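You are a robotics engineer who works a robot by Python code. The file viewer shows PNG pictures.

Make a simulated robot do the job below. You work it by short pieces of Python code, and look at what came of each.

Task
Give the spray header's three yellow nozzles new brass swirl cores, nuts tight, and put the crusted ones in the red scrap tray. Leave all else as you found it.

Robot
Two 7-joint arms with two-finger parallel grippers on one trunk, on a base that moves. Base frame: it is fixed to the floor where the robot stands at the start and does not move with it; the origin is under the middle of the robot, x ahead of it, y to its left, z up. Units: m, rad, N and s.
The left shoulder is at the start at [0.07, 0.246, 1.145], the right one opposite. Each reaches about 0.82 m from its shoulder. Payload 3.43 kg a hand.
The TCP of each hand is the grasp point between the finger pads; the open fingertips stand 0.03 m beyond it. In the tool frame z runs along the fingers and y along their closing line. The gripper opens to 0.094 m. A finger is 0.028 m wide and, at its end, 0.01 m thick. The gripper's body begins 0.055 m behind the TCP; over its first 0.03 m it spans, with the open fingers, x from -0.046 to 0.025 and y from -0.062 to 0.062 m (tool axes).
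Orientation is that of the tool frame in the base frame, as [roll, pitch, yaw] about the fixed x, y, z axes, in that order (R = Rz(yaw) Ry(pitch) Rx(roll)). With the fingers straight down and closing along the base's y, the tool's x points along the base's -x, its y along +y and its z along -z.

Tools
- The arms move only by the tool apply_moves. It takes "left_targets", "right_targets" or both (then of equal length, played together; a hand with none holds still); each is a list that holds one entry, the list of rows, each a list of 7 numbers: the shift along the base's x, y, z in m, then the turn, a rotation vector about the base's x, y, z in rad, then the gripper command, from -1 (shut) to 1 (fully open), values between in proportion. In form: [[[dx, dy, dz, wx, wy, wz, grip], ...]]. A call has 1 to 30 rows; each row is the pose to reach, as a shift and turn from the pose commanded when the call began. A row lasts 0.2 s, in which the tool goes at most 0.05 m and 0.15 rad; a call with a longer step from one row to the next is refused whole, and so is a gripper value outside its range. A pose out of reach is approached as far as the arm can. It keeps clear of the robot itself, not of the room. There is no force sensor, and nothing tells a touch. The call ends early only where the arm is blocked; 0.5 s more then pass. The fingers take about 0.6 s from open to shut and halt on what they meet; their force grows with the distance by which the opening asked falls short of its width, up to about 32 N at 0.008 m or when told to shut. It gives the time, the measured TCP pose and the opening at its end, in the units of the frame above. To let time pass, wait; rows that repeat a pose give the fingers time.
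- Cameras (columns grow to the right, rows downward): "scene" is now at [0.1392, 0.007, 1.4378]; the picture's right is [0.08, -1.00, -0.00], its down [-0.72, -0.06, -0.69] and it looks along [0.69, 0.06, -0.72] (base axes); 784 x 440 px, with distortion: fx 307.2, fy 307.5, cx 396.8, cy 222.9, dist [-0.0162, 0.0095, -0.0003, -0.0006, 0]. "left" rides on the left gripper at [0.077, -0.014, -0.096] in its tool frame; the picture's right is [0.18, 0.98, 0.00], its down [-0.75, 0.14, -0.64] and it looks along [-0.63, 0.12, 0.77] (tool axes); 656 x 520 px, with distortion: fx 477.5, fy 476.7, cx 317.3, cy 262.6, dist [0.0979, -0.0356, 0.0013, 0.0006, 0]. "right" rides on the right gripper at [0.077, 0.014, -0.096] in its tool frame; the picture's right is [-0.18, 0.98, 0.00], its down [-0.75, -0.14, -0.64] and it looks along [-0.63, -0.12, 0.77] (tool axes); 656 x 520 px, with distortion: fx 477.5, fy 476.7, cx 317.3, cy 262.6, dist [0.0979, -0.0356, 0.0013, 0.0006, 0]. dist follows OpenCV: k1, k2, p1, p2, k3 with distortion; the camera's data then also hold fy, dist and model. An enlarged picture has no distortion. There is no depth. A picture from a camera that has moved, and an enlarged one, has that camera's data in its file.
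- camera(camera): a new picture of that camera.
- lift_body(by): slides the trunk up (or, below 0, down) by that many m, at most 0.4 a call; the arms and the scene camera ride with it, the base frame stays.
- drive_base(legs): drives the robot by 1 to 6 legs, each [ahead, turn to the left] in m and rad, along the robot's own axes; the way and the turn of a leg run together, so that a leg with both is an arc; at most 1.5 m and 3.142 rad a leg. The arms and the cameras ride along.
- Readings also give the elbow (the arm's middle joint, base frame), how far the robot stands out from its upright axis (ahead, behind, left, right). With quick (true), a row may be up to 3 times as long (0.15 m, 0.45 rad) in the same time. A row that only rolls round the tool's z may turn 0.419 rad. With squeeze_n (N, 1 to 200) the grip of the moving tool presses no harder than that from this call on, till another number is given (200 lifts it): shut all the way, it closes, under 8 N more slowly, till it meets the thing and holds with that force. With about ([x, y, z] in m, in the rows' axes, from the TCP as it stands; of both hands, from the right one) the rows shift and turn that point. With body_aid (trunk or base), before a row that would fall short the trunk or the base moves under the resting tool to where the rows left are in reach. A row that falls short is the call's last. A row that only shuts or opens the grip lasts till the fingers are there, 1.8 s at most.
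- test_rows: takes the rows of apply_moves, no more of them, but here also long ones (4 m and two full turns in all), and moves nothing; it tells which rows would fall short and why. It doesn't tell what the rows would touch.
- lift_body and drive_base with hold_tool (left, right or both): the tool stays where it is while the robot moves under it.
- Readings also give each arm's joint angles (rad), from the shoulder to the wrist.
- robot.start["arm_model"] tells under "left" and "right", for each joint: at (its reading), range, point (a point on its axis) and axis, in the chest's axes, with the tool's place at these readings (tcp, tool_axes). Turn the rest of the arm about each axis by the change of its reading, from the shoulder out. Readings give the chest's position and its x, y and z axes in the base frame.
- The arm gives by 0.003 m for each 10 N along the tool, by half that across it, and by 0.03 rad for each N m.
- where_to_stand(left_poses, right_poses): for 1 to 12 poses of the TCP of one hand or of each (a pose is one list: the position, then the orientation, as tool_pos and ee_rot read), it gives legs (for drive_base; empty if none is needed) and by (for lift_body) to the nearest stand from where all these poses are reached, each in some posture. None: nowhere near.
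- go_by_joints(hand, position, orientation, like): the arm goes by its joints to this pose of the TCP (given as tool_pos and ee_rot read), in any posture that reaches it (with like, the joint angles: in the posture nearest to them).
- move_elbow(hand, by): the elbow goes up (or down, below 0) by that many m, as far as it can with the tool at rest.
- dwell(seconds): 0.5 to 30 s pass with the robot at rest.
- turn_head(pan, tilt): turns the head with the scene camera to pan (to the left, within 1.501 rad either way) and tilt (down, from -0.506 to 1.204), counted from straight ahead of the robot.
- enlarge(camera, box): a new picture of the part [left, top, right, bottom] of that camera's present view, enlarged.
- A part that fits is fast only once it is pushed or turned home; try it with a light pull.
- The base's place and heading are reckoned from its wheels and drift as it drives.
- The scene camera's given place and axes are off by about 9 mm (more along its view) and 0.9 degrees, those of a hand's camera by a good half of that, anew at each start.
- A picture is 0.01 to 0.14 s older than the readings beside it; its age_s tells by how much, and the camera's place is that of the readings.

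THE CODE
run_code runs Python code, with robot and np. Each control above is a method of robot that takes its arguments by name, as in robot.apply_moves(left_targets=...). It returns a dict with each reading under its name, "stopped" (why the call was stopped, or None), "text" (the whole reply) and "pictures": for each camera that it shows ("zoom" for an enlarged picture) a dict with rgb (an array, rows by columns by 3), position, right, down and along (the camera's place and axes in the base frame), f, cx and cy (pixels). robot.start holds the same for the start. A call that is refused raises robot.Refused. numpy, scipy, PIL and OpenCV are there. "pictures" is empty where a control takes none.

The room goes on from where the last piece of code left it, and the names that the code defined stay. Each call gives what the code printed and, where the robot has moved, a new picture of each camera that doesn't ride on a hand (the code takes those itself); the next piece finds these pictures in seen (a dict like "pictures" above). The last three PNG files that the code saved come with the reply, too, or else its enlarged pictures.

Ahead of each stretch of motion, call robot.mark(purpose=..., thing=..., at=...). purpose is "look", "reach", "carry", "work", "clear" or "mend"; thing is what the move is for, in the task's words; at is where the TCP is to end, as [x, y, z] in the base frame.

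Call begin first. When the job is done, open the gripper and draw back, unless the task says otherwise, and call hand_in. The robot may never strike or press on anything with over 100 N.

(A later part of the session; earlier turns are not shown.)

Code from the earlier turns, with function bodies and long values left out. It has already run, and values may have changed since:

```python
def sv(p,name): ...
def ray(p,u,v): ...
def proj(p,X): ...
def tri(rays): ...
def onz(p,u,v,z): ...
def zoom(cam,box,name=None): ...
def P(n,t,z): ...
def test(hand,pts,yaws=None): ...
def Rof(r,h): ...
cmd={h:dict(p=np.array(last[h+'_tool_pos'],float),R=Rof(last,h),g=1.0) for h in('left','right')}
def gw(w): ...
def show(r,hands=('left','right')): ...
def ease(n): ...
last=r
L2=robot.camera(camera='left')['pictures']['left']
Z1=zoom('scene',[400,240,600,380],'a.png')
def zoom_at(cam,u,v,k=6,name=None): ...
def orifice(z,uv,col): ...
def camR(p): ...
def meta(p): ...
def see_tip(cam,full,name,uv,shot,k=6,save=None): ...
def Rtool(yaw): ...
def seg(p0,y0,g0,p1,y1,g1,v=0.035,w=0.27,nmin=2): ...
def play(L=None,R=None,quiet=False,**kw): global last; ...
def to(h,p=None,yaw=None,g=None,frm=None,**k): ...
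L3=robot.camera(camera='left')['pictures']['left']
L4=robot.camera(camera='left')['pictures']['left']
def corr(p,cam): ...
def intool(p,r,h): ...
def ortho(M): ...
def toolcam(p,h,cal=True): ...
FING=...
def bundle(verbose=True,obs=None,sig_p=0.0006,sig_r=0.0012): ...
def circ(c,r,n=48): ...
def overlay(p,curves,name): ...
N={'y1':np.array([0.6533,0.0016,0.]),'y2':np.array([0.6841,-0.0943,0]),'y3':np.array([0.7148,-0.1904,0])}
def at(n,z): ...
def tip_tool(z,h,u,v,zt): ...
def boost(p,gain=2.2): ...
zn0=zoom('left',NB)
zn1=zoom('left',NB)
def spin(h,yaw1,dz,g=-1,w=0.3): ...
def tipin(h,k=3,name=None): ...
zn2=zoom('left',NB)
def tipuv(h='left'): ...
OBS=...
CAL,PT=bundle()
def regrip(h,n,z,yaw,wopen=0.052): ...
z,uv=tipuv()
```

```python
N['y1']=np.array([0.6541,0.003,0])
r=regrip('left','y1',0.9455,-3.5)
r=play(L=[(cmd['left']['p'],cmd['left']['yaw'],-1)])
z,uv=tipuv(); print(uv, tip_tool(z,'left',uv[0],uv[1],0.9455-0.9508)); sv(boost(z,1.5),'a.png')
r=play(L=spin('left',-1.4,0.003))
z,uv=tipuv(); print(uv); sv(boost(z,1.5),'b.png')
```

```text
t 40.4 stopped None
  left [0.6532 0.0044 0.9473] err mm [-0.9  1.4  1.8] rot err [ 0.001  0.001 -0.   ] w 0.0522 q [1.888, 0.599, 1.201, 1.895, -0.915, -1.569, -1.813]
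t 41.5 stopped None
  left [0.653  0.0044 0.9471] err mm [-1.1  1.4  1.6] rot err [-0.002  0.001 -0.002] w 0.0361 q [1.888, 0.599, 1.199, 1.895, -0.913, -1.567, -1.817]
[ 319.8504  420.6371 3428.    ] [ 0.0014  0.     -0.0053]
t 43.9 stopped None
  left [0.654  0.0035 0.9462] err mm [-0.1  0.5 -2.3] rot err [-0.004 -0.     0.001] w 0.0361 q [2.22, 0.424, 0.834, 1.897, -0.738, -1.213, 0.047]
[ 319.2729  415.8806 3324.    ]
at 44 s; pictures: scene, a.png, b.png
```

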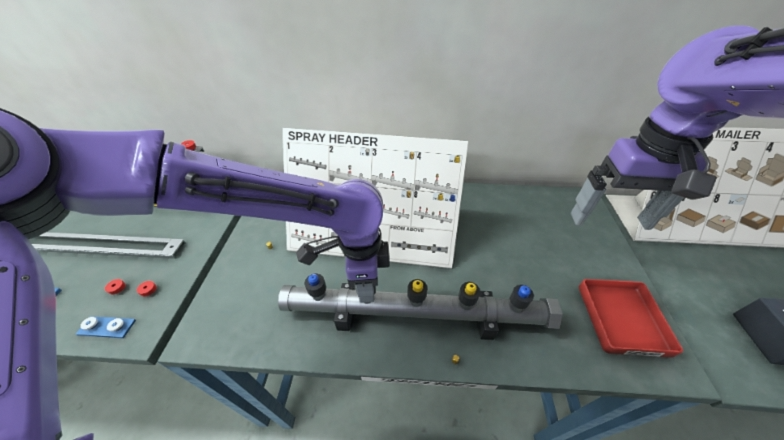

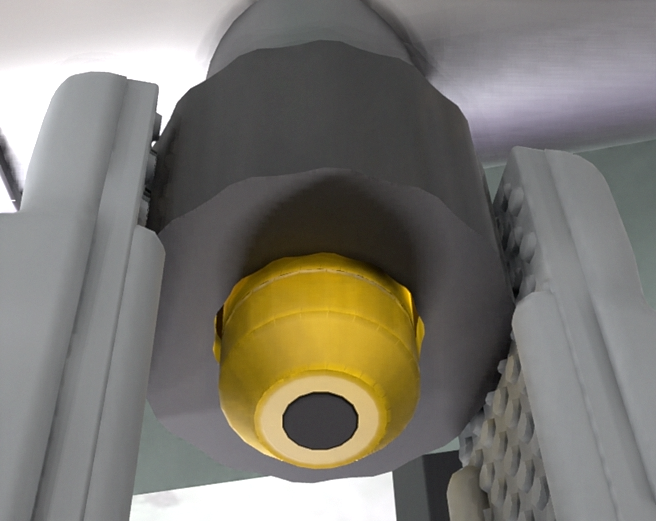

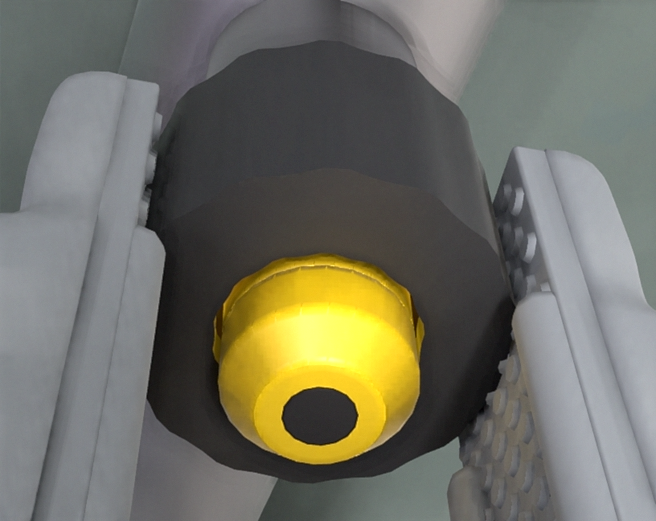

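```python
v0=uv[1]
for yaw in (0.3,2.0):
    r=play(L=spin('left',yaw,0.0006))
    z,uv=tipuv(); print(uv, uv[1]-v0); sv(boost(z,1.5),'b.png')
    if v0-uv[1]>8 or abs(uv[0]-319.5)>4: print('free'); break
    v0=uv[1]
```

```text
t 45.9 stopped None
  left [0.6544 0.0039 0.9475] err mm [ 0.3  0.9 -1.6] rot err [-0.001 -0.004  0.   ] w 0.0361 q [2.485, 0.11, 0.525, 1.899, -0.34, -0.902, 1.349]
[ 318.935   411.9014 3306.    ] -3.9791741740758084
t 47.9 stopped None
  left [0.6534 0.0047 0.9475] err mm [-0.7  1.7 -2.2] rot err [ 0.002 -0.001 -0.001] w 0.0361 q [2.642, -0.244, 0.307, 1.899, 0.297, -0.806, 2.529]
[ 319.4244  407.6502 3273.    ] -4.251223368006265
at 48 s; pictures: scene, b.png
```

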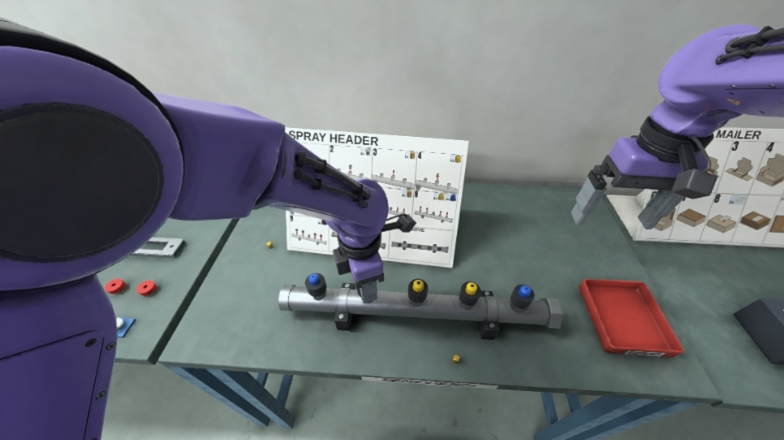

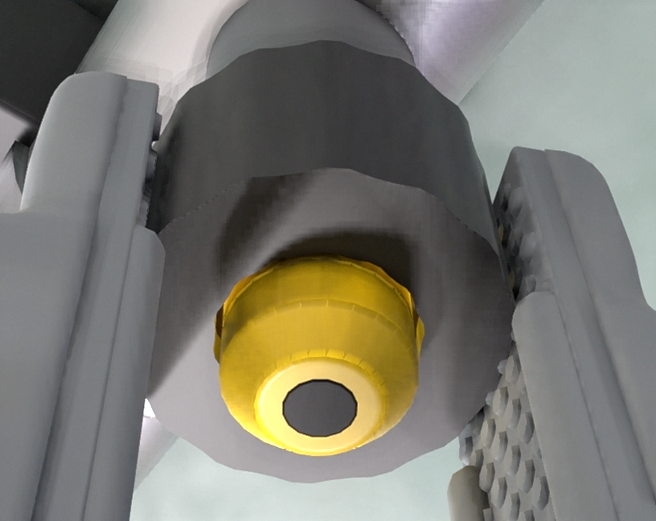

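```python
r=regrip('left','y1',0.9472,-3.5)
r=play(L=[(cmd['left']['p'],cmd['left']['yaw'],-1)])
z,uv=tipuv(); print(uv); sv(boost(z,1.5),'a.png'); u0,v0=uv[:2]
for yaw,dz in ((-1.7,0.003),(0.0,0.0006),(2.0,0.0007)):
    dy=yaw-cmd['left']['yaw']
    r=play(L=spin('left',yaw,dz))
    z,uv=tipuv(); print(uv, uv[1]-v0); sv(boost(z,1.5),'b.png')
    if abs(v0-uv[1]-2.4*dy)>3 or abs(uv[0]-u0)>3: print('free'); break
    v0=uv[1]
```

```text
t 52.4 stopped None
  left [0.654  0.0048 0.9475] err mm [-0.1  1.8  0.3] rot err [ 0.002 -0.    -0.002] w 0.0522 q [1.897, 0.6, 1.199, 1.895, -0.904, -1.573, -1.813]
t 53.3 stopped None
  left [0.6539 0.0045 0.9475] err mm [-0.2  1.5  0.3] rot err [ 0.002 -0.    -0.   ] w 0.0371 q [1.897, 0.599, 1.199, 1.895, -0.904, -1.571, -1.815]
[ 318.6844  409.6643 3333.    ]
t 55.3 stopped None
  left [0.6544 0.0026 0.9485] err mm [ 0.3 -0.4 -1.7] rot err [-0.     0.002  0.006] w 0.0371 q [2.183, 0.456, 0.885, 1.897, -0.763, -1.271, -0.206]
[ 318.7792  405.6714 3284.    ] -3.992829155022662
t 57.3 stopped None
  left [0.6531 0.0037 0.9514] err mm [-1.   0.7  0.6] rot err [-0.002 -0.003 -0.003] w 0.0371 q [2.445, 0.185, 0.586, 1.899, -0.44, -0.965, 1.145]
[ 316.5045  393.7529 3096.    ] -11.91853029487578
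free
at 57 s; pictures: scene, a.png, b.png
```

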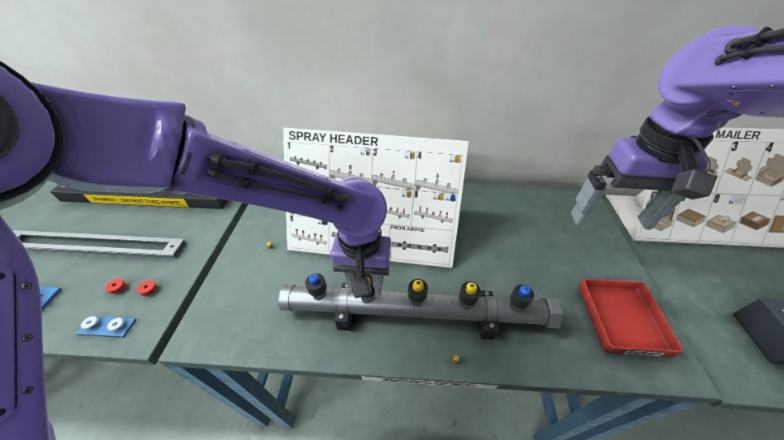

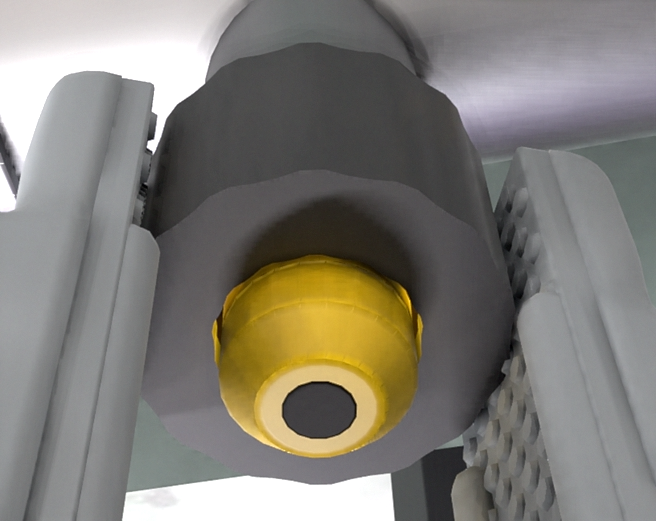

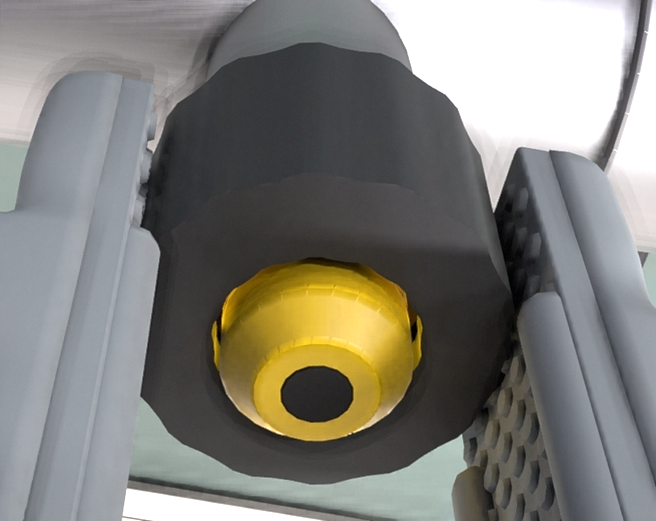

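```python
ZR1=zoom('right',[80,150,240,277],'a.png'); ZR2=zoom('right',[430,90,590,217],'b.png')
NUT1=dict(p=cmd['left']['p'].copy(),uv=uv.copy(),z=z)
hd=np.arctan2(*(N['y1']-N['y3'])[[1,0]])-np.pi/2; print('header heading',hd)
th=0.305
robot.mark(purpose='carry',thing='nut of the first yellow nozzle',at=list(P(0.60,0.05,1.02)))
p=cmd['left']['p'].copy()
TL=[(p+[0,0,d],0.0,-1) for d in (0.005,0.014,0.028,0.045,0.06)]
r=play(L=TL)
Lq=robot.camera(camera='left')['pictures']['left']; sv(Lq,'c.png')
```

```text
header heading 0.30338291456285127
t 58.8 stopped None
  left [0.6526 0.0029 1.0115] err mm [-1.5 -0.1  0.7] rot err [-0.002 -0.003 -0.003] w 0.0371 q [2.555, 0.239, 0.634, 1.885, -0.321, -1.14, 1.154]
at 59 s; pictures: scene, a.png, b.png, c.png
```

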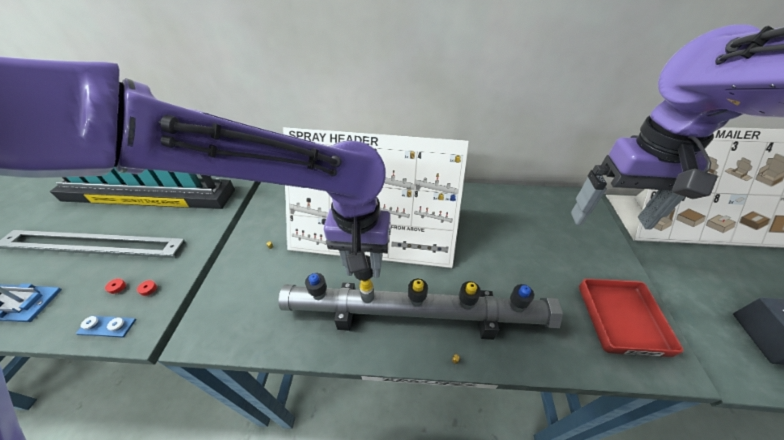

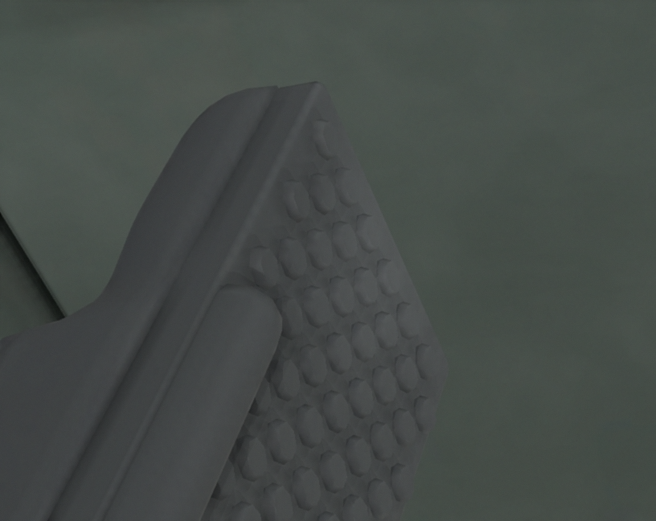

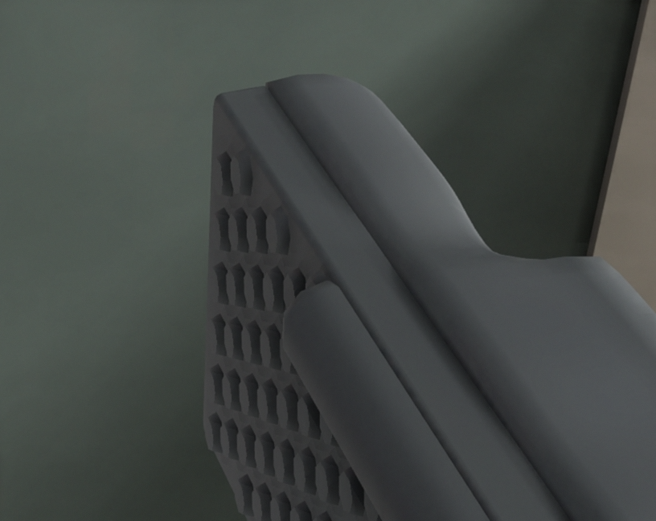

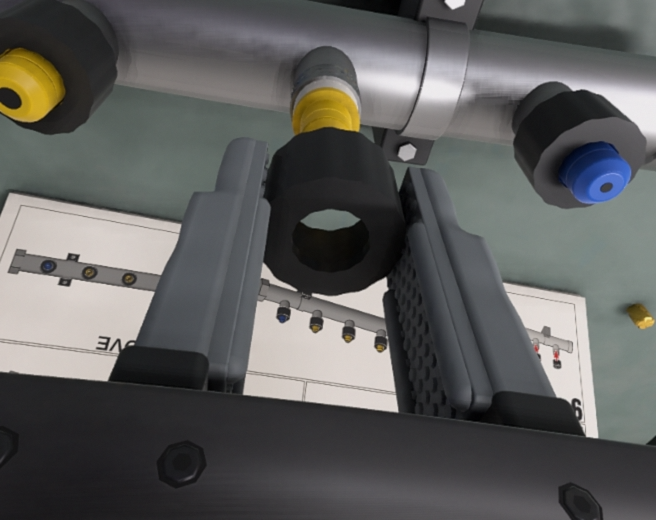

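```python
FING+=[('right',meta(ZR1),320,83,-0.047),('right',meta(ZR2),217,96,0.047)]
see_tip('left',Lq,'y2',(10,98),'lq',k=5); see_tip('left',Lq,'bL',(607,187),'lq',k=5)
ZQ=zoom('left',[270,30,390,140],'b.png')
ZQc=zoom('left',[590,280,656,350])
robot.mark(purpose='reach',thing='tip of the first yellow nozzle',at=list(at('y1',0.965)))
PW=P(0.60,0.06,1.02)
TR=to('right',P(0.585,-0.32,1.05),0.0,gw(0.06),v=0.036)
TL=to('left',PW,0.0,-1,v=0.036)
r=play(L=TL,R=TR)
R3=robot.camera(camera='right')['pictures']['right']; sv(R3,'a.png')
sv(robot.camera(camera='left')['pictures']['left'],'c.png')
```

```text
left y2 [207.8 192.7 105.1 105. ]
left bL [   4.1  409.9  265.  2121. ]
t 62.2 stopped None
  left [0.5532 0.2376 1.0203] err mm [-1.1  0.2  0.3] rot err [-0.002 -0.003 -0.003] w 0.0371 q [2.962, 0.876, 0.103, 2.065, -0.595, -1.384, 0.864]
  right [ 0.655  -0.1294  1.0502] err mm [0.9 0.2 0.2] rot err [-0.002 -0.003  0.   ] w 0.0604 q [2.843, -0.106, 0.557, 1.887, 0.213, -1.108, 0.915]
at 62 s; pictures: scene, b.png, a.png, c.png
```

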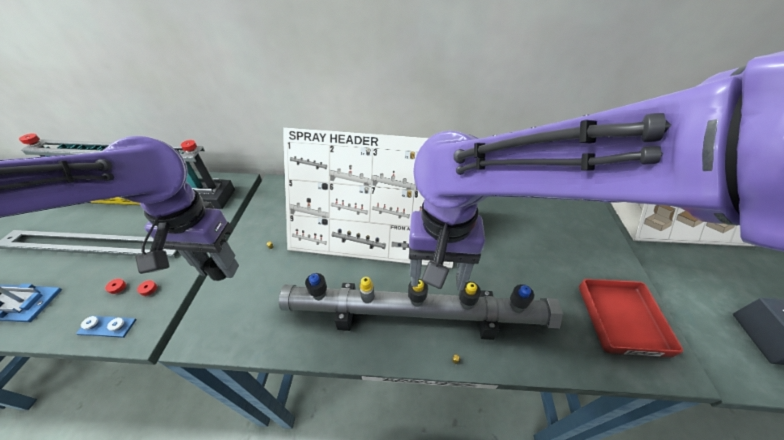

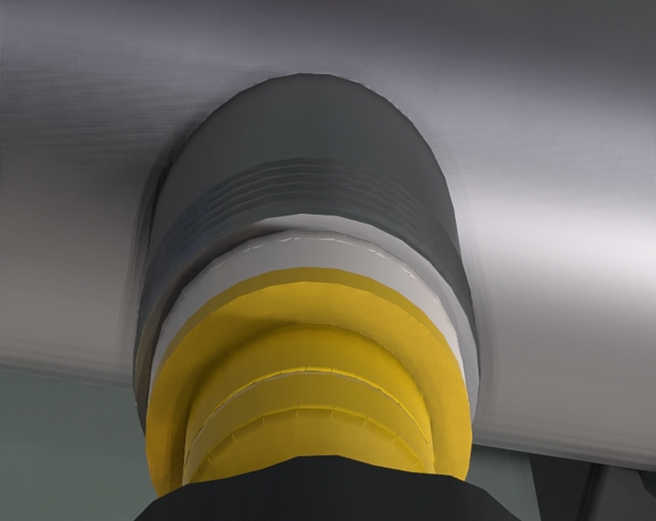

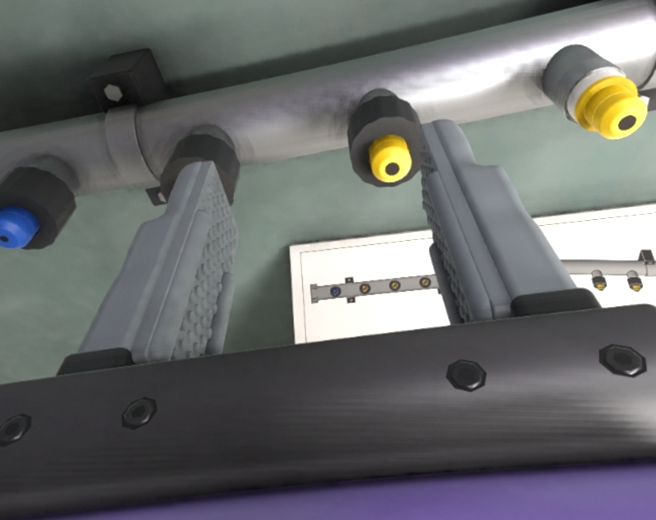

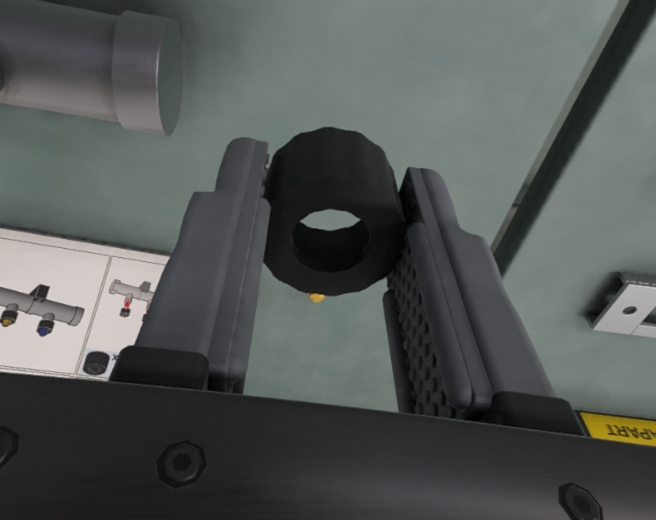

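```python
OBS=[o for o in OBS if not(o[1]=='lq' and o[2]=='y2')]
zz=see_tip('right',R3,'y1',(627,122),'r3',k=5,save='b.png'); see_tip('right',R3,'y2',(392,168),'r3')
ZR3=zoom('right',[130,140,290,267],'a.png'); ZR4=zoom('right',[370,100,530,227],'c.png')
CAL,PT=bundle()
```

```text
right y1 [   3.7  506.3  267.9 4624. ]
right y2 [   6.2  333.3  268.3 5395. ]
cost 27.408758330761895 n obs 19 finger [0.0139 0.0008 0.029 ]
scene [ 0.0006 -0.0003 -0.0067 -0.0019 -0.0009 -0.0077] sd [0.0041 0.0049 0.0024 0.0085 0.0067 0.0028]
left [-0.003  -0.0023  0.0074 -0.0055 -0.004  -0.0046] sd [0.0004 0.0009 0.001  0.0027 0.0029 0.0019]
right [-0.0009  0.004  -0.004  -0.0012 -0.0012  0.0008] sd [0.0007 0.0011 0.0011 0.0055 0.0043 0.0022]
bL [0.6227 0.0976 0.9509] sd [0.0004 0.0005 0.0013]
y1 [0.6532 0.0025 0.9508] sd [0.0003 0.0003 0.0013]
y2 [ 0.6837 -0.0926  0.9509] sd [0.0004 0.0004 0.0013]
y3 [ 0.7143 -0.1879  0.9509] sd [0.0006 0.0008 0.0013]
at 62 s; pictures: b.png, a.png, c.png
```

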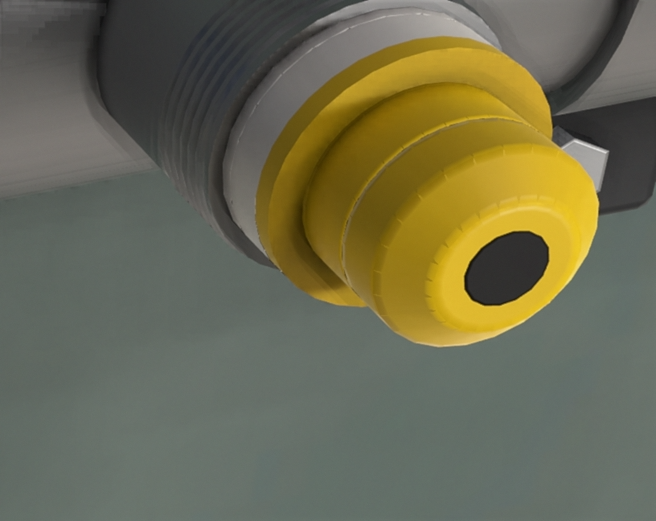

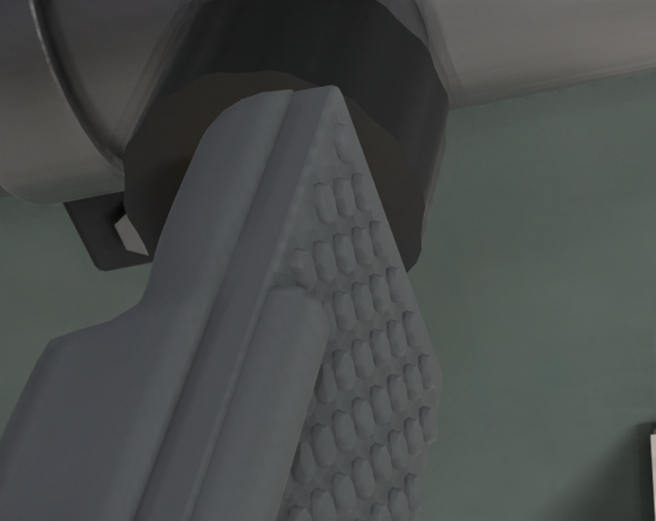

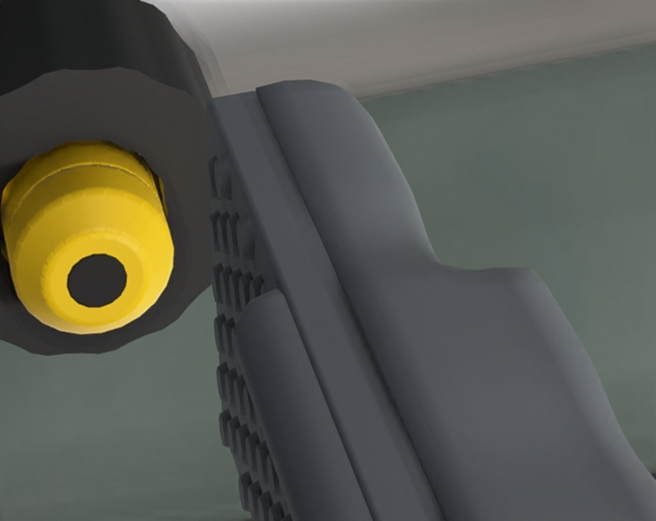

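```python
FING+=[('right',meta(ZR3),335,86,-0.0302),('right',meta(ZR4),213,99,0.0302)]
CAL,PT=bundle(False)
N['y1']=np.array([0.6534,0.0028,0])
T=to('right',at('y1',0.995),0.0,gw(0.04),v=0.03)
# keep height until over the nozzle
T=[(np.array([p[0],p[1],0.995+(1.05-0.995)*(1-((i+1)/len(T))**1.6)]),y,g) for i,(p,y,g) in enumerate(T)]
r=play(R=T)
R4=robot.camera(camera='right')['pictures']['right']; sv(R4,'a.png')
zz=see_tip('right',R4,'y1',proj(corr(R4,'right'),PT['y1'])[0],'r4',k=3)
CAL,PT=bundle()
print('tip in tool',tip_tool(zz,'right',OBS[-1][4],OBS[-1][5],0.995-0.9508))
z=zoom('right',[230,10,420,200]); zc=corr(z,'right'); c0=onz(corr(zz,'right'),OBS[-1][4],OBS[-1][5],0.9508)
overlay(zc,[circ(c0,0.0033),circ(c0-[0,0,0.0045],0.0095),circ(c0-[0,0,0.0195],0.0125),circ(c0-[0,0,0.022],0.0125),circ(c0-[0,0,0.028],0.0125),circ(c0-[0,0,0.030],0.014)],'b.png')
sv(z,'c.png')
```

```text
t 63.8 stopped None
  right [0.6532 0.0035 0.9951] err mm [-0.2  0.7  0.1] rot err [-0.002 -0.003  0.   ] w 0.0401 q [2.391, -0.262, 0.782, 1.421, -0.079, -1.223, 1.311]
right y1 [  12.5  337.7  249.6 2645. ]
cost 32.40822922529065 n obs 20 finger [0.0138 0.0009 0.029 ]
scene [ 0.0008 -0.0004 -0.0072 -0.0019 -0.0016 -0.0078] sd [0.004  0.0049 0.0024 0.0085 0.0067 0.0028]
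left [-0.0033 -0.0022  0.0071 -0.0051 -0.0029 -0.0044] sd [0.0004 0.0008 0.001  0.0027 0.0028 0.0019]
right [-0.0011  0.0042 -0.0041 -0.0011 -0.0005  0.0005] sd [0.0007 0.0011 0.0011 0.0055 0.0042 0.0021]
bL [0.6225 0.0978 0.9509] sd [0.0004 0.0005 0.0013]
y1 [0.653  0.0027 0.9507] sd [0.0003 0.0002 0.0012]
y2 [ 0.6836 -0.0926  0.9508] sd [0.0003 0.0004 0.0013]
y3 [ 0.7142 -0.1879  0.9508] sd [0.0006 0.0008 0.0013]
tip in tool [ 0.0004 -0.0001  0.0442]
at 64 s; pictures: scene, a.png, b.png, c.png
```

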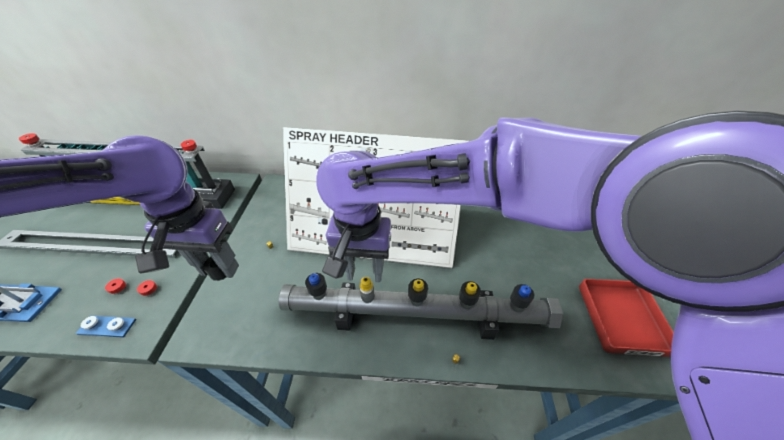

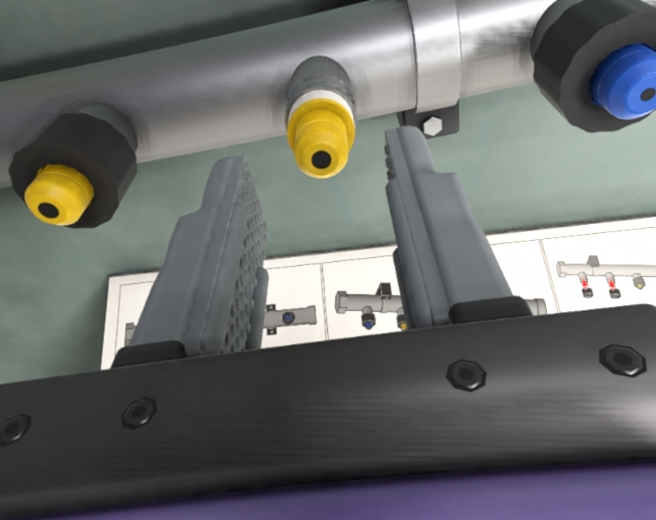

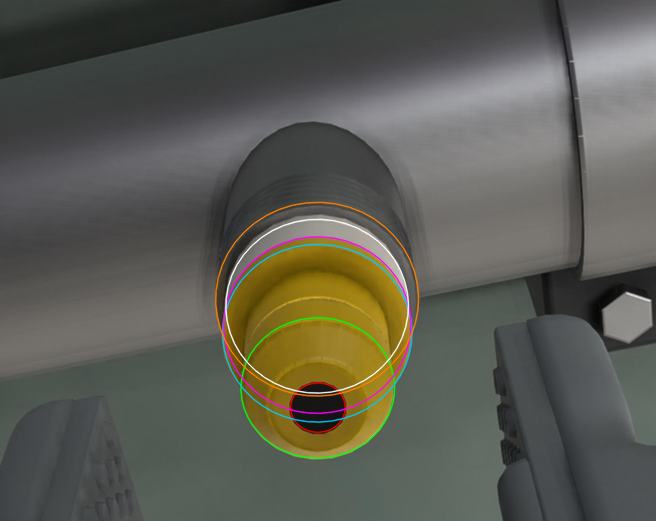

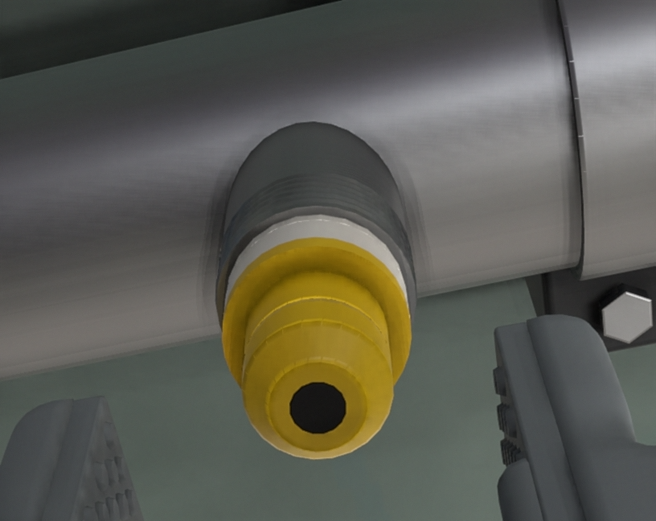

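```python
cR=lambda p:corr(p,'right'); cL=lambda p:corr(p,'left'); cS=lambda p:corr(p,'scene')
print('card BR',tri([ray(cR(R4),108,276),ray(cR(R3),290,246),ray(cL(L2),47,130),ray(cL(Lq),9,192),ray(cS(Z1),239,87)]))
print('clamp foot',tri([ray(cR(R3),151,49),ray(cS(Z1),332,309)]))
print('coreF top',tri([ray(cL(L3),223,253),ray(cL(L4),643,171),ray(cS(Z1),252,369)]))
r=play(R=to('right',at('y1',0.9645),v=0.016))
NBR=[225,100,425,300]
z,uv=tipuv('right'); print(uv,tip_tool(z,'right',uv[0],uv[1],0.9645-0.9508))
r=play(R=[(cmd['right']['p'],0,-1)])
z,uv=tipuv('right'); print(uv,tip_tool(z,'right',uv[0],uv[1],0.9645-0.9508)); sv(z,'a.png'); TIP1=dict(z=z,uv=uv,r=last)
```

```text
card BR (array([ 0.8303, -0.137 ,  0.8292]), [0.0017396844927166084, 0.00037766489355809025, 0.0021411459423534077, 0.0010984974174175653, 0.0005310597007781951])
clamp foot (array([ 0.6845, -0.2365,  0.8218]), [0.0009921467944120851, 0.0009921467944122558])
coreF top (array([ 0.6217, -0.1968,  0.8381]), [0.0010744581287565746, 0.001004671428073265, 0.0001306883335855822])
t 64.8 stopped None
  right [0.6532 0.0037 0.9639] err mm [-0.2  0.9 -0.6] rot err [-0.002 -0.003  0.   ] w 0.0401 q [2.313, -0.257, 0.789, 1.433, -0.185, -1.168, 1.342]
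[ 319.9519  290.1948 2372.    ] [-0.0002 -0.0002  0.0137]
t 65.3 stopped None
  right [0.6525 0.0032 0.964 ] err mm [-0.9  0.4 -0.5] rot err [-0.002 -0.003  0.   ] w 0.0178 q [2.313, -0.257, 0.789, 1.429, -0.183, -1.169, 1.342]
[ 320.2871  284.1444 2438.    ] [ 0.0006 -0.      0.0137]
at 65 s; pictures: scene, a.png
```

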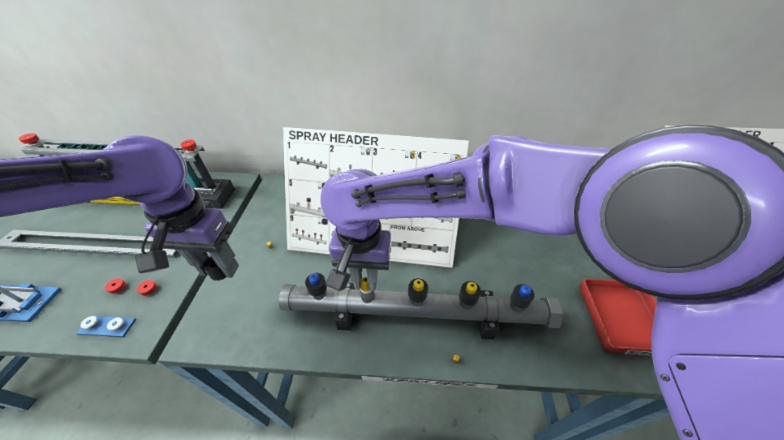

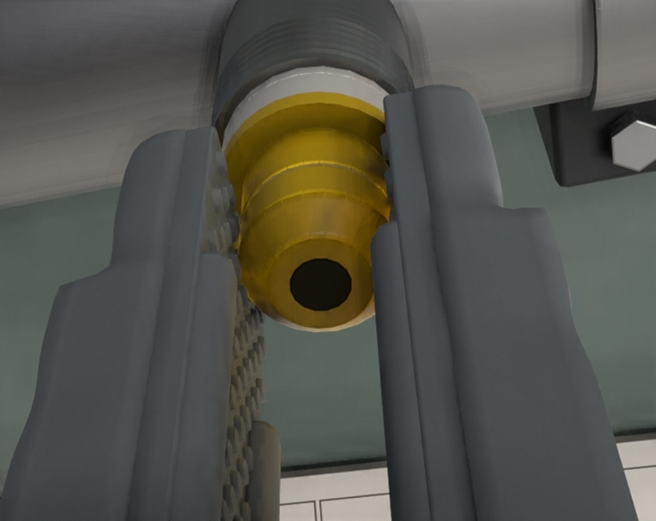

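```python
TP=P(0.535,-0.235,0)
robot.mark(purpose='carry',thing='tip of the first yellow nozzle',at=[TP[0],TP[1],0.857])
p=cmd['right']['p'].copy()
r=play(R=[(p+[0,0,d],0.0,-1) for d in (0.004,0.012,0.024,0.036)])
R5=robot.camera(camera='right')['pictures']['right']; sv(R5,'a.png')
z5r=zoom('right',[240,40,400,220],'b.png')
ZSa=zoom('scene',[320,250,420,320],'c.png')
```

```text
t 66.6 stopped None
  right [0.6537 0.0035 1.0014] err mm [0.3 0.7 0.9] rot err [-0.002 -0.003  0.   ] w 0.0178 q [2.372, -0.232, 0.82, 1.417, -0.124, -1.257, 1.353]
at 67 s; pictures: scene, a.png, b.png, c.png
```

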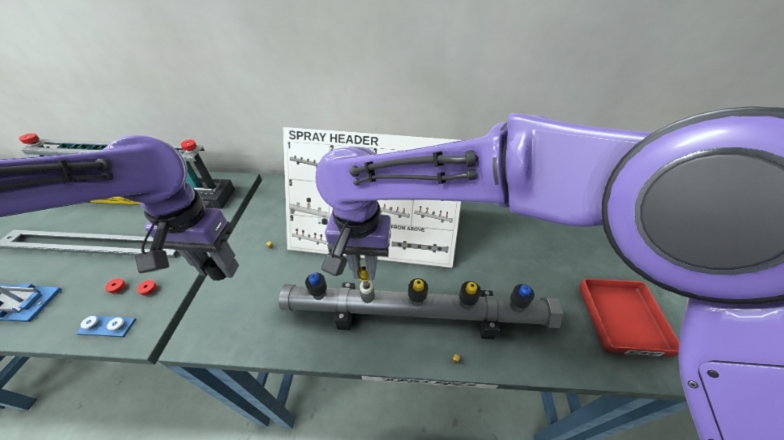

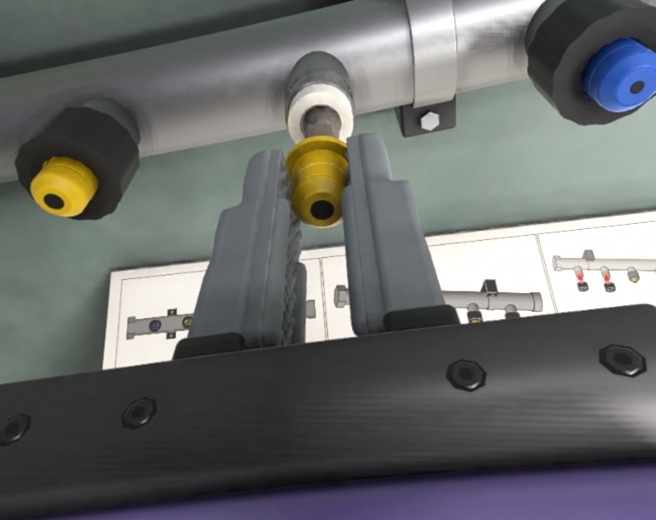

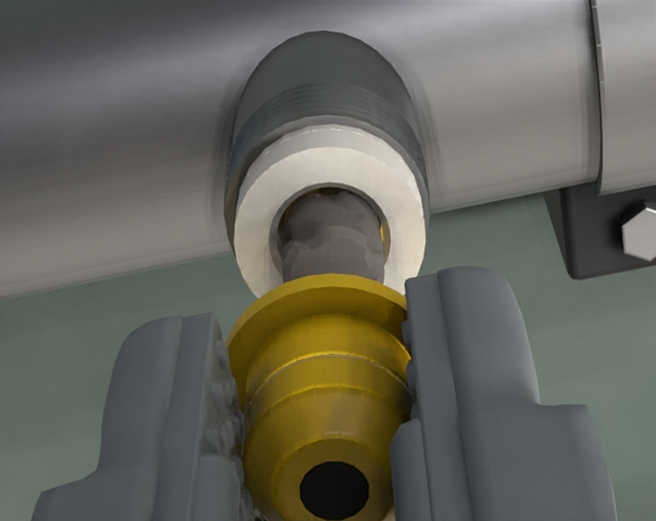

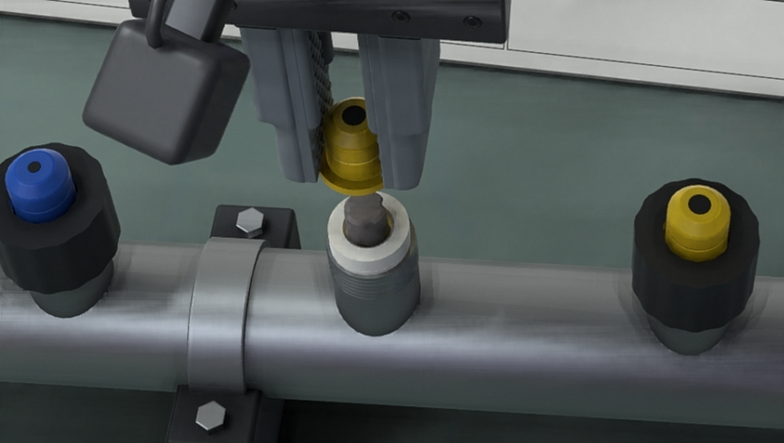

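```python
def path(h,wps,yaw=None,g=None,v=0.036,rad=0.025,gspan=(0,1),yspan=(0,1),endslow=True,frm=None):
    p0,y0,g0=frm if frm is not None else (cmd[h]['p'],cmd[h]['yaw'],cmd[h]['g'])
    pts=[np.array(p0,float)]+[np.array(w,float) for w in wps]
    poly=[pts[0]]
    for a,b,c in zip(pts[:-2],pts[1:-1],pts[2:]):
        r1=min(rad,np.linalg.norm(b-a)/2); r2=min(rad,np.linalg.norm(c-b)/2)
        A=b+(a-b)/np.linalg.norm(a-b)*r1; C=b+(c-b)/np.linalg.norm(c-b)*r2
        poly+=[(1-s)**2*A+2*s*(1-s)*b+s*s*C for s in np.linspace(0,1,9)]
    poly.append(pts[-1]); poly=np.array(poly)
    d=np.r_[0,np.cumsum(np.linalg.norm(np.diff(poly,axis=0),axis=1))]
    y1=y0 if yaw is None else yaw; g1=g0 if g is None else g
    n=int(max(2,np.ceil(d[-1]/v*1.15),np.ceil(abs(y1-y0)/(yspan[1]-yspan[0])/0.1)))
    s=np.arange(1,n+1)/n; s=0.2*s+0.8*(3*s**2-2*s**3)
    out=[]
    for k in s:
        p=np.array([np.interp(k*d[-1],d,poly[:,i]) for i in range(3)])
        out.append((p,y0+(y1-y0)*np.clip((k-yspan[0])/(yspan[1]-yspan[0]),0,1),g0+(g1-g0)*np.clip((k-gspan[0])/(gspan[1]-gspan[0]),0,1)))
    return out
def check(h,T):
    idx=np.unique(np.linspace(0,len(T)-1,min(len(T),30)).round().astype(int))
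    rows=[[float(x) for x in (T[i][0]-cmd[h]['p'])]+[0.,0.,float(T[i][1]-cmd[h]['yaw']),float(T[i][2])] for i in idx]
    t=robot.test_rows(**{h+'_targets':[rows]})['text']; 
    ok='every row' in t
    if not ok: print(h,t)
    return ok
def up(p,z): return np.array([p[0],p[1],z])
T=path('right',[up(TP,0.985),up(TP,0.866)],rad=0.05)
if check('right',T):
    r=play(R=T)
    R6=robot.camera(camera='right')['pictures']['right']; sv(R6,'a.png')
    ZSb=zoom('scene',[340,300,480,390],'c.png')
```

```text
t 68.6 stopped None
  right [ 0.5815 -0.0625  0.866 ] err mm [0.6 1.  0. ] rot err [-0.002 -0.003  0.   ] w 0.0178 q [2.313, -0.262, 0.745, 1.838, -0.503, -0.73, 1.48]
at 69 s; pictures: scene, a.png, c.png
```

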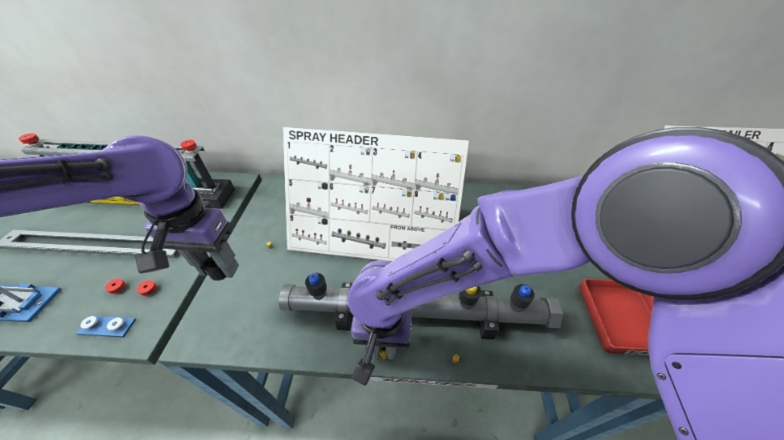

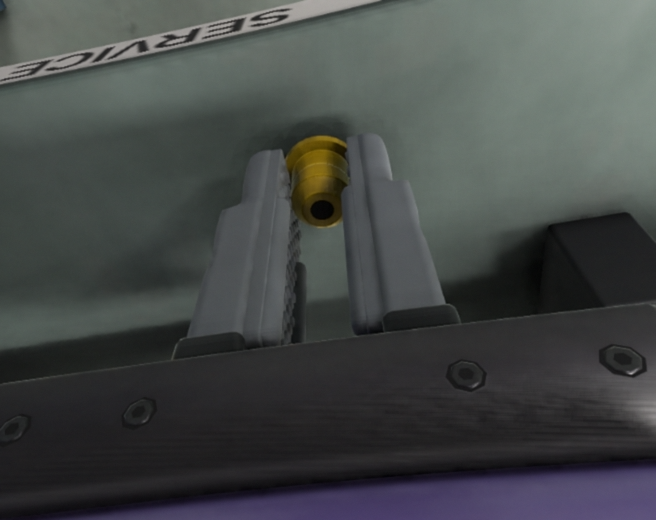

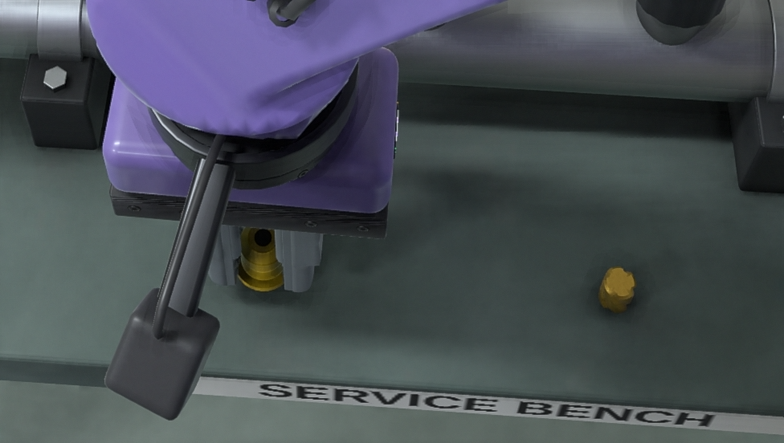

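```python
a=tri([ray(cR(R6),549,226),ray(cS(ZSb),97,149)]); b=tri([ray(cR(R6),627,212),ray(cS(ZSb),33,146)]); print(a,b)
ZB_=float(np.clip((a[0][2]+b[0][2])/2,0.818,0.826)); print(ZB_)
zt=ZB_+0.0352-0.001
r=play(R=[(up(TP,(0.866+zt)/2-0.001),0,-1),(up(TP,zt),0,-1)])
z,uv=tipuv('right'); print(uv); sv(z,'a.png')
```

```text
(array([0.5994, 0.0234, 0.8239]), [0.0002736409437861828, 0.0002736409437861457]) (array([0.5922, 0.0502, 0.8208]), [0.00041182609683577796, 0.00041182609683558573])
0.8223180050316528
t 69.7 stopped None
  right [ 0.5817 -0.0626  0.8566] err mm [0.8 0.9 0.1] rot err [-0.002 -0.003  0.   ] w 0.0178 q [2.265, -0.25, 0.749, 1.831, -0.578, -0.735, 1.532]
[ 320.2031  284.2079 2482.    ]
at 70 s; pictures: scene, a.png
```

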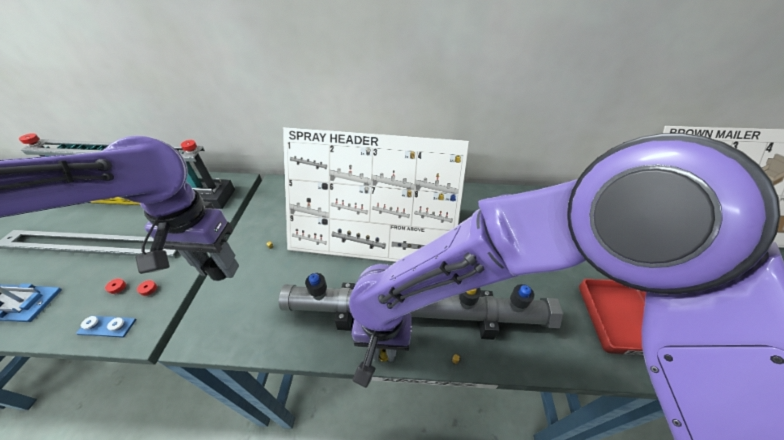

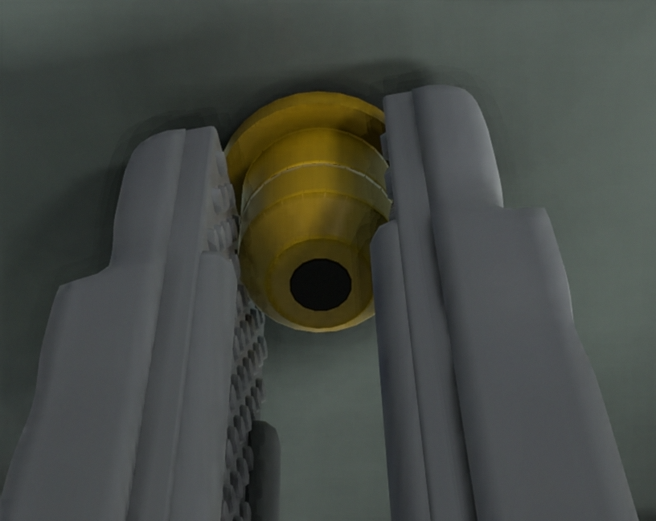

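```python
r=play(R=[(up(TP,zt-0.002),0,-1)])
r=play(R=[(up(TP,zt-0.002),0,gw(0.036))])
z,uv=tipuv('right'); print(uv); sv(z,'a.png')
```

```text
t 70.1 stopped None
  right [ 0.5819 -0.0621  0.8563] err mm [1.  1.4 1.8] rot err [-0.002 -0.003  0.   ] w 0.0178 q [2.262, -0.251, 0.747, 1.829, -0.578, -0.733, 1.532]
t 70.6 stopped None
  right [ 0.5811 -0.0615  0.8555] err mm [0.2 2.  1. ] rot err [-0.002 -0.003  0.   ] w 0.0357 q [2.262, -0.253, 0.745, 1.829, -0.579, -0.73, 1.531]
[ 326.9436  288.9859 2482.    ]
at 71 s; pictures: scene, a.png
```

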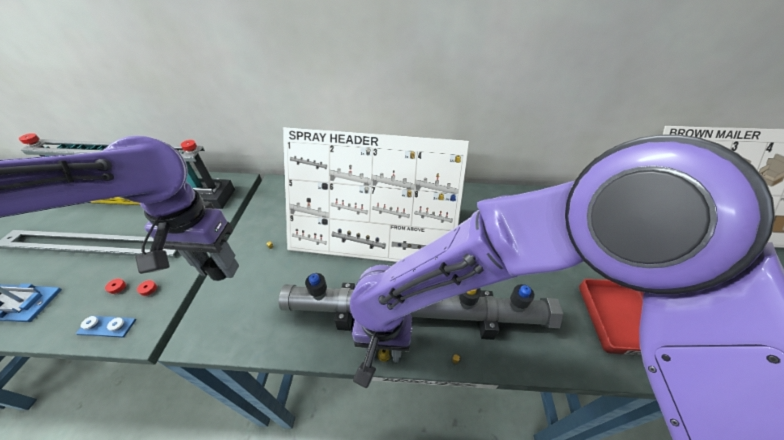

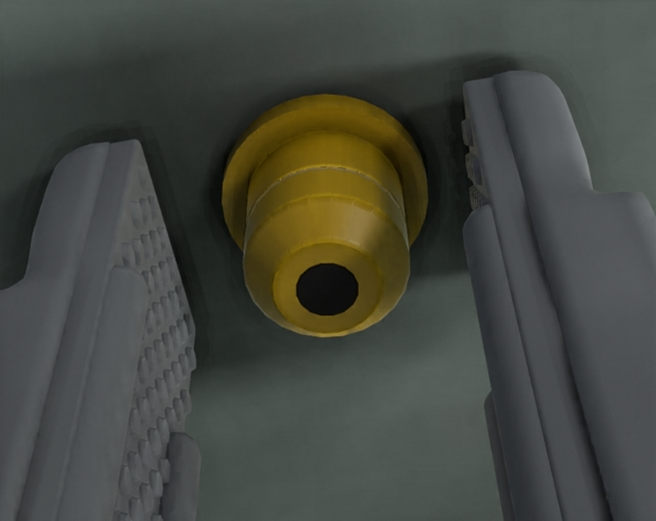

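```python
BENCH=0.821
TIPSET=dict(p=cmd['right']['p'].copy(),uv=uv.copy())
robot.mark(purpose='reach',thing='crusted core of the first yellow nozzle',at=list(at('y1',0.961)))
T=path('right',[up(TP,0.992),at('y1',0.992),at('y1',0.982)],g=gw(0.032),rad=0.04,gspan=(0.3,0.9))
r=play(R=T)
R7=robot.camera(camera='right')['pictures']['right']; sv(R7,'a.png')
z7=zoom('right',[250,50,390,200],'b.png')
c0=np.array([0.653,0.0027,0.9288])
overlay(cR(z7),[circ(c0,0.0125),circ(c0,0.0075),circ(c0+[0,0,0.011],0.0062)],'c.png')
```

```text
t 72.8 stopped None
  right [0.6533 0.0028 0.9825] err mm [-0.1  0.   0.5] rot err [-0.002  0.001  0.   ] w 0.0321 q [2.276, -0.19, 0.874, 1.422, -0.264, -1.26, 1.431]
at 73 s; pictures: scene, a.png, b.png, c.png
```

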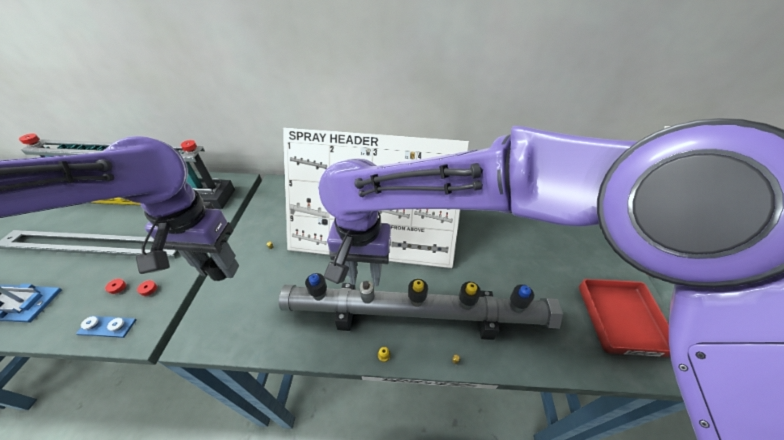

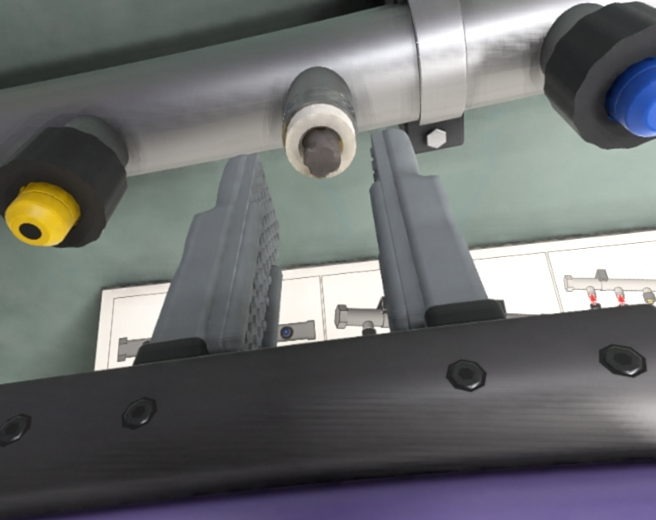

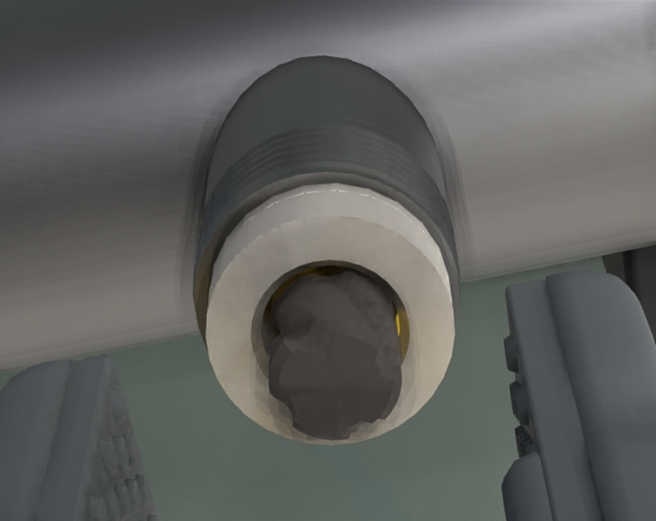

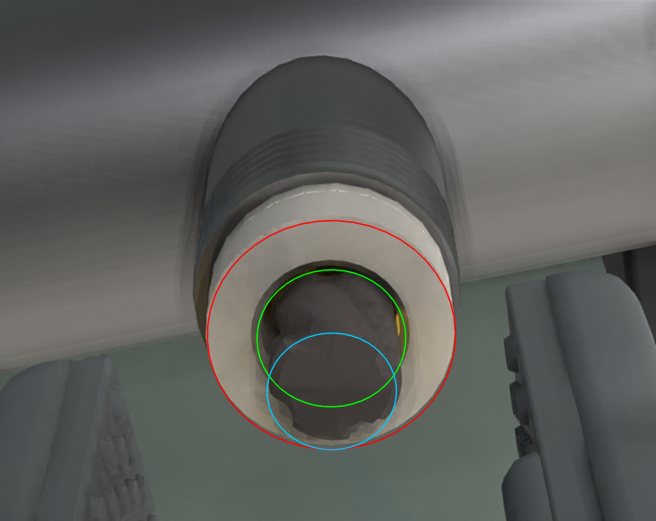

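```python
r=play(R=to('right',at('y1',0.9607),v=0.012))
CB=[245,90,405,240]
za=zoom('right',CB,'a.png')
r=play(R=[(cmd['right']['p'],0,-1)])
zb=zoom('right',CB,'b.png'); OLD1=dict(z=zb,r=last)
robot.mark(purpose='carry',thing='crusted core of the first yellow nozzle',at=list(P(0.64,-0.735,0.865)))
p=cmd['right']['p'].copy()
r=play(R=[(p+[0,0,d],0.0,-1) for d in (0.004,0.012,0.024,0.036)])
zc=zoom('right',[240,40,400,220],'c.png')
```

```text
t 73.7 stopped None
  right [0.6535 0.0036 0.9611] err mm [0.1 0.8 0.4] rot err [-0.002 -0.     0.   ] w 0.0321 q [2.238, -0.199, 0.862, 1.428, -0.311, -1.215, 1.433]
t 74.6 stopped None
  right [0.6535 0.0038 0.9607] err mm [0.1 1.  0. ] rot err [-0.002 -0.     0.   ] w 0.0109 q [2.238, -0.201, 0.86, 1.426, -0.311, -1.215, 1.433]
t 76.1 stopped None
  right [0.6546 0.0044 0.9961] err mm [ 1.2  1.6 -0.6] rot err [-0.002 -0.     0.   ] w 0.0109 q [2.297, -0.18, 0.892, 1.415, -0.244, -1.297, 1.44]
at 76 s; pictures: scene, a.png, b.png, c.png
```

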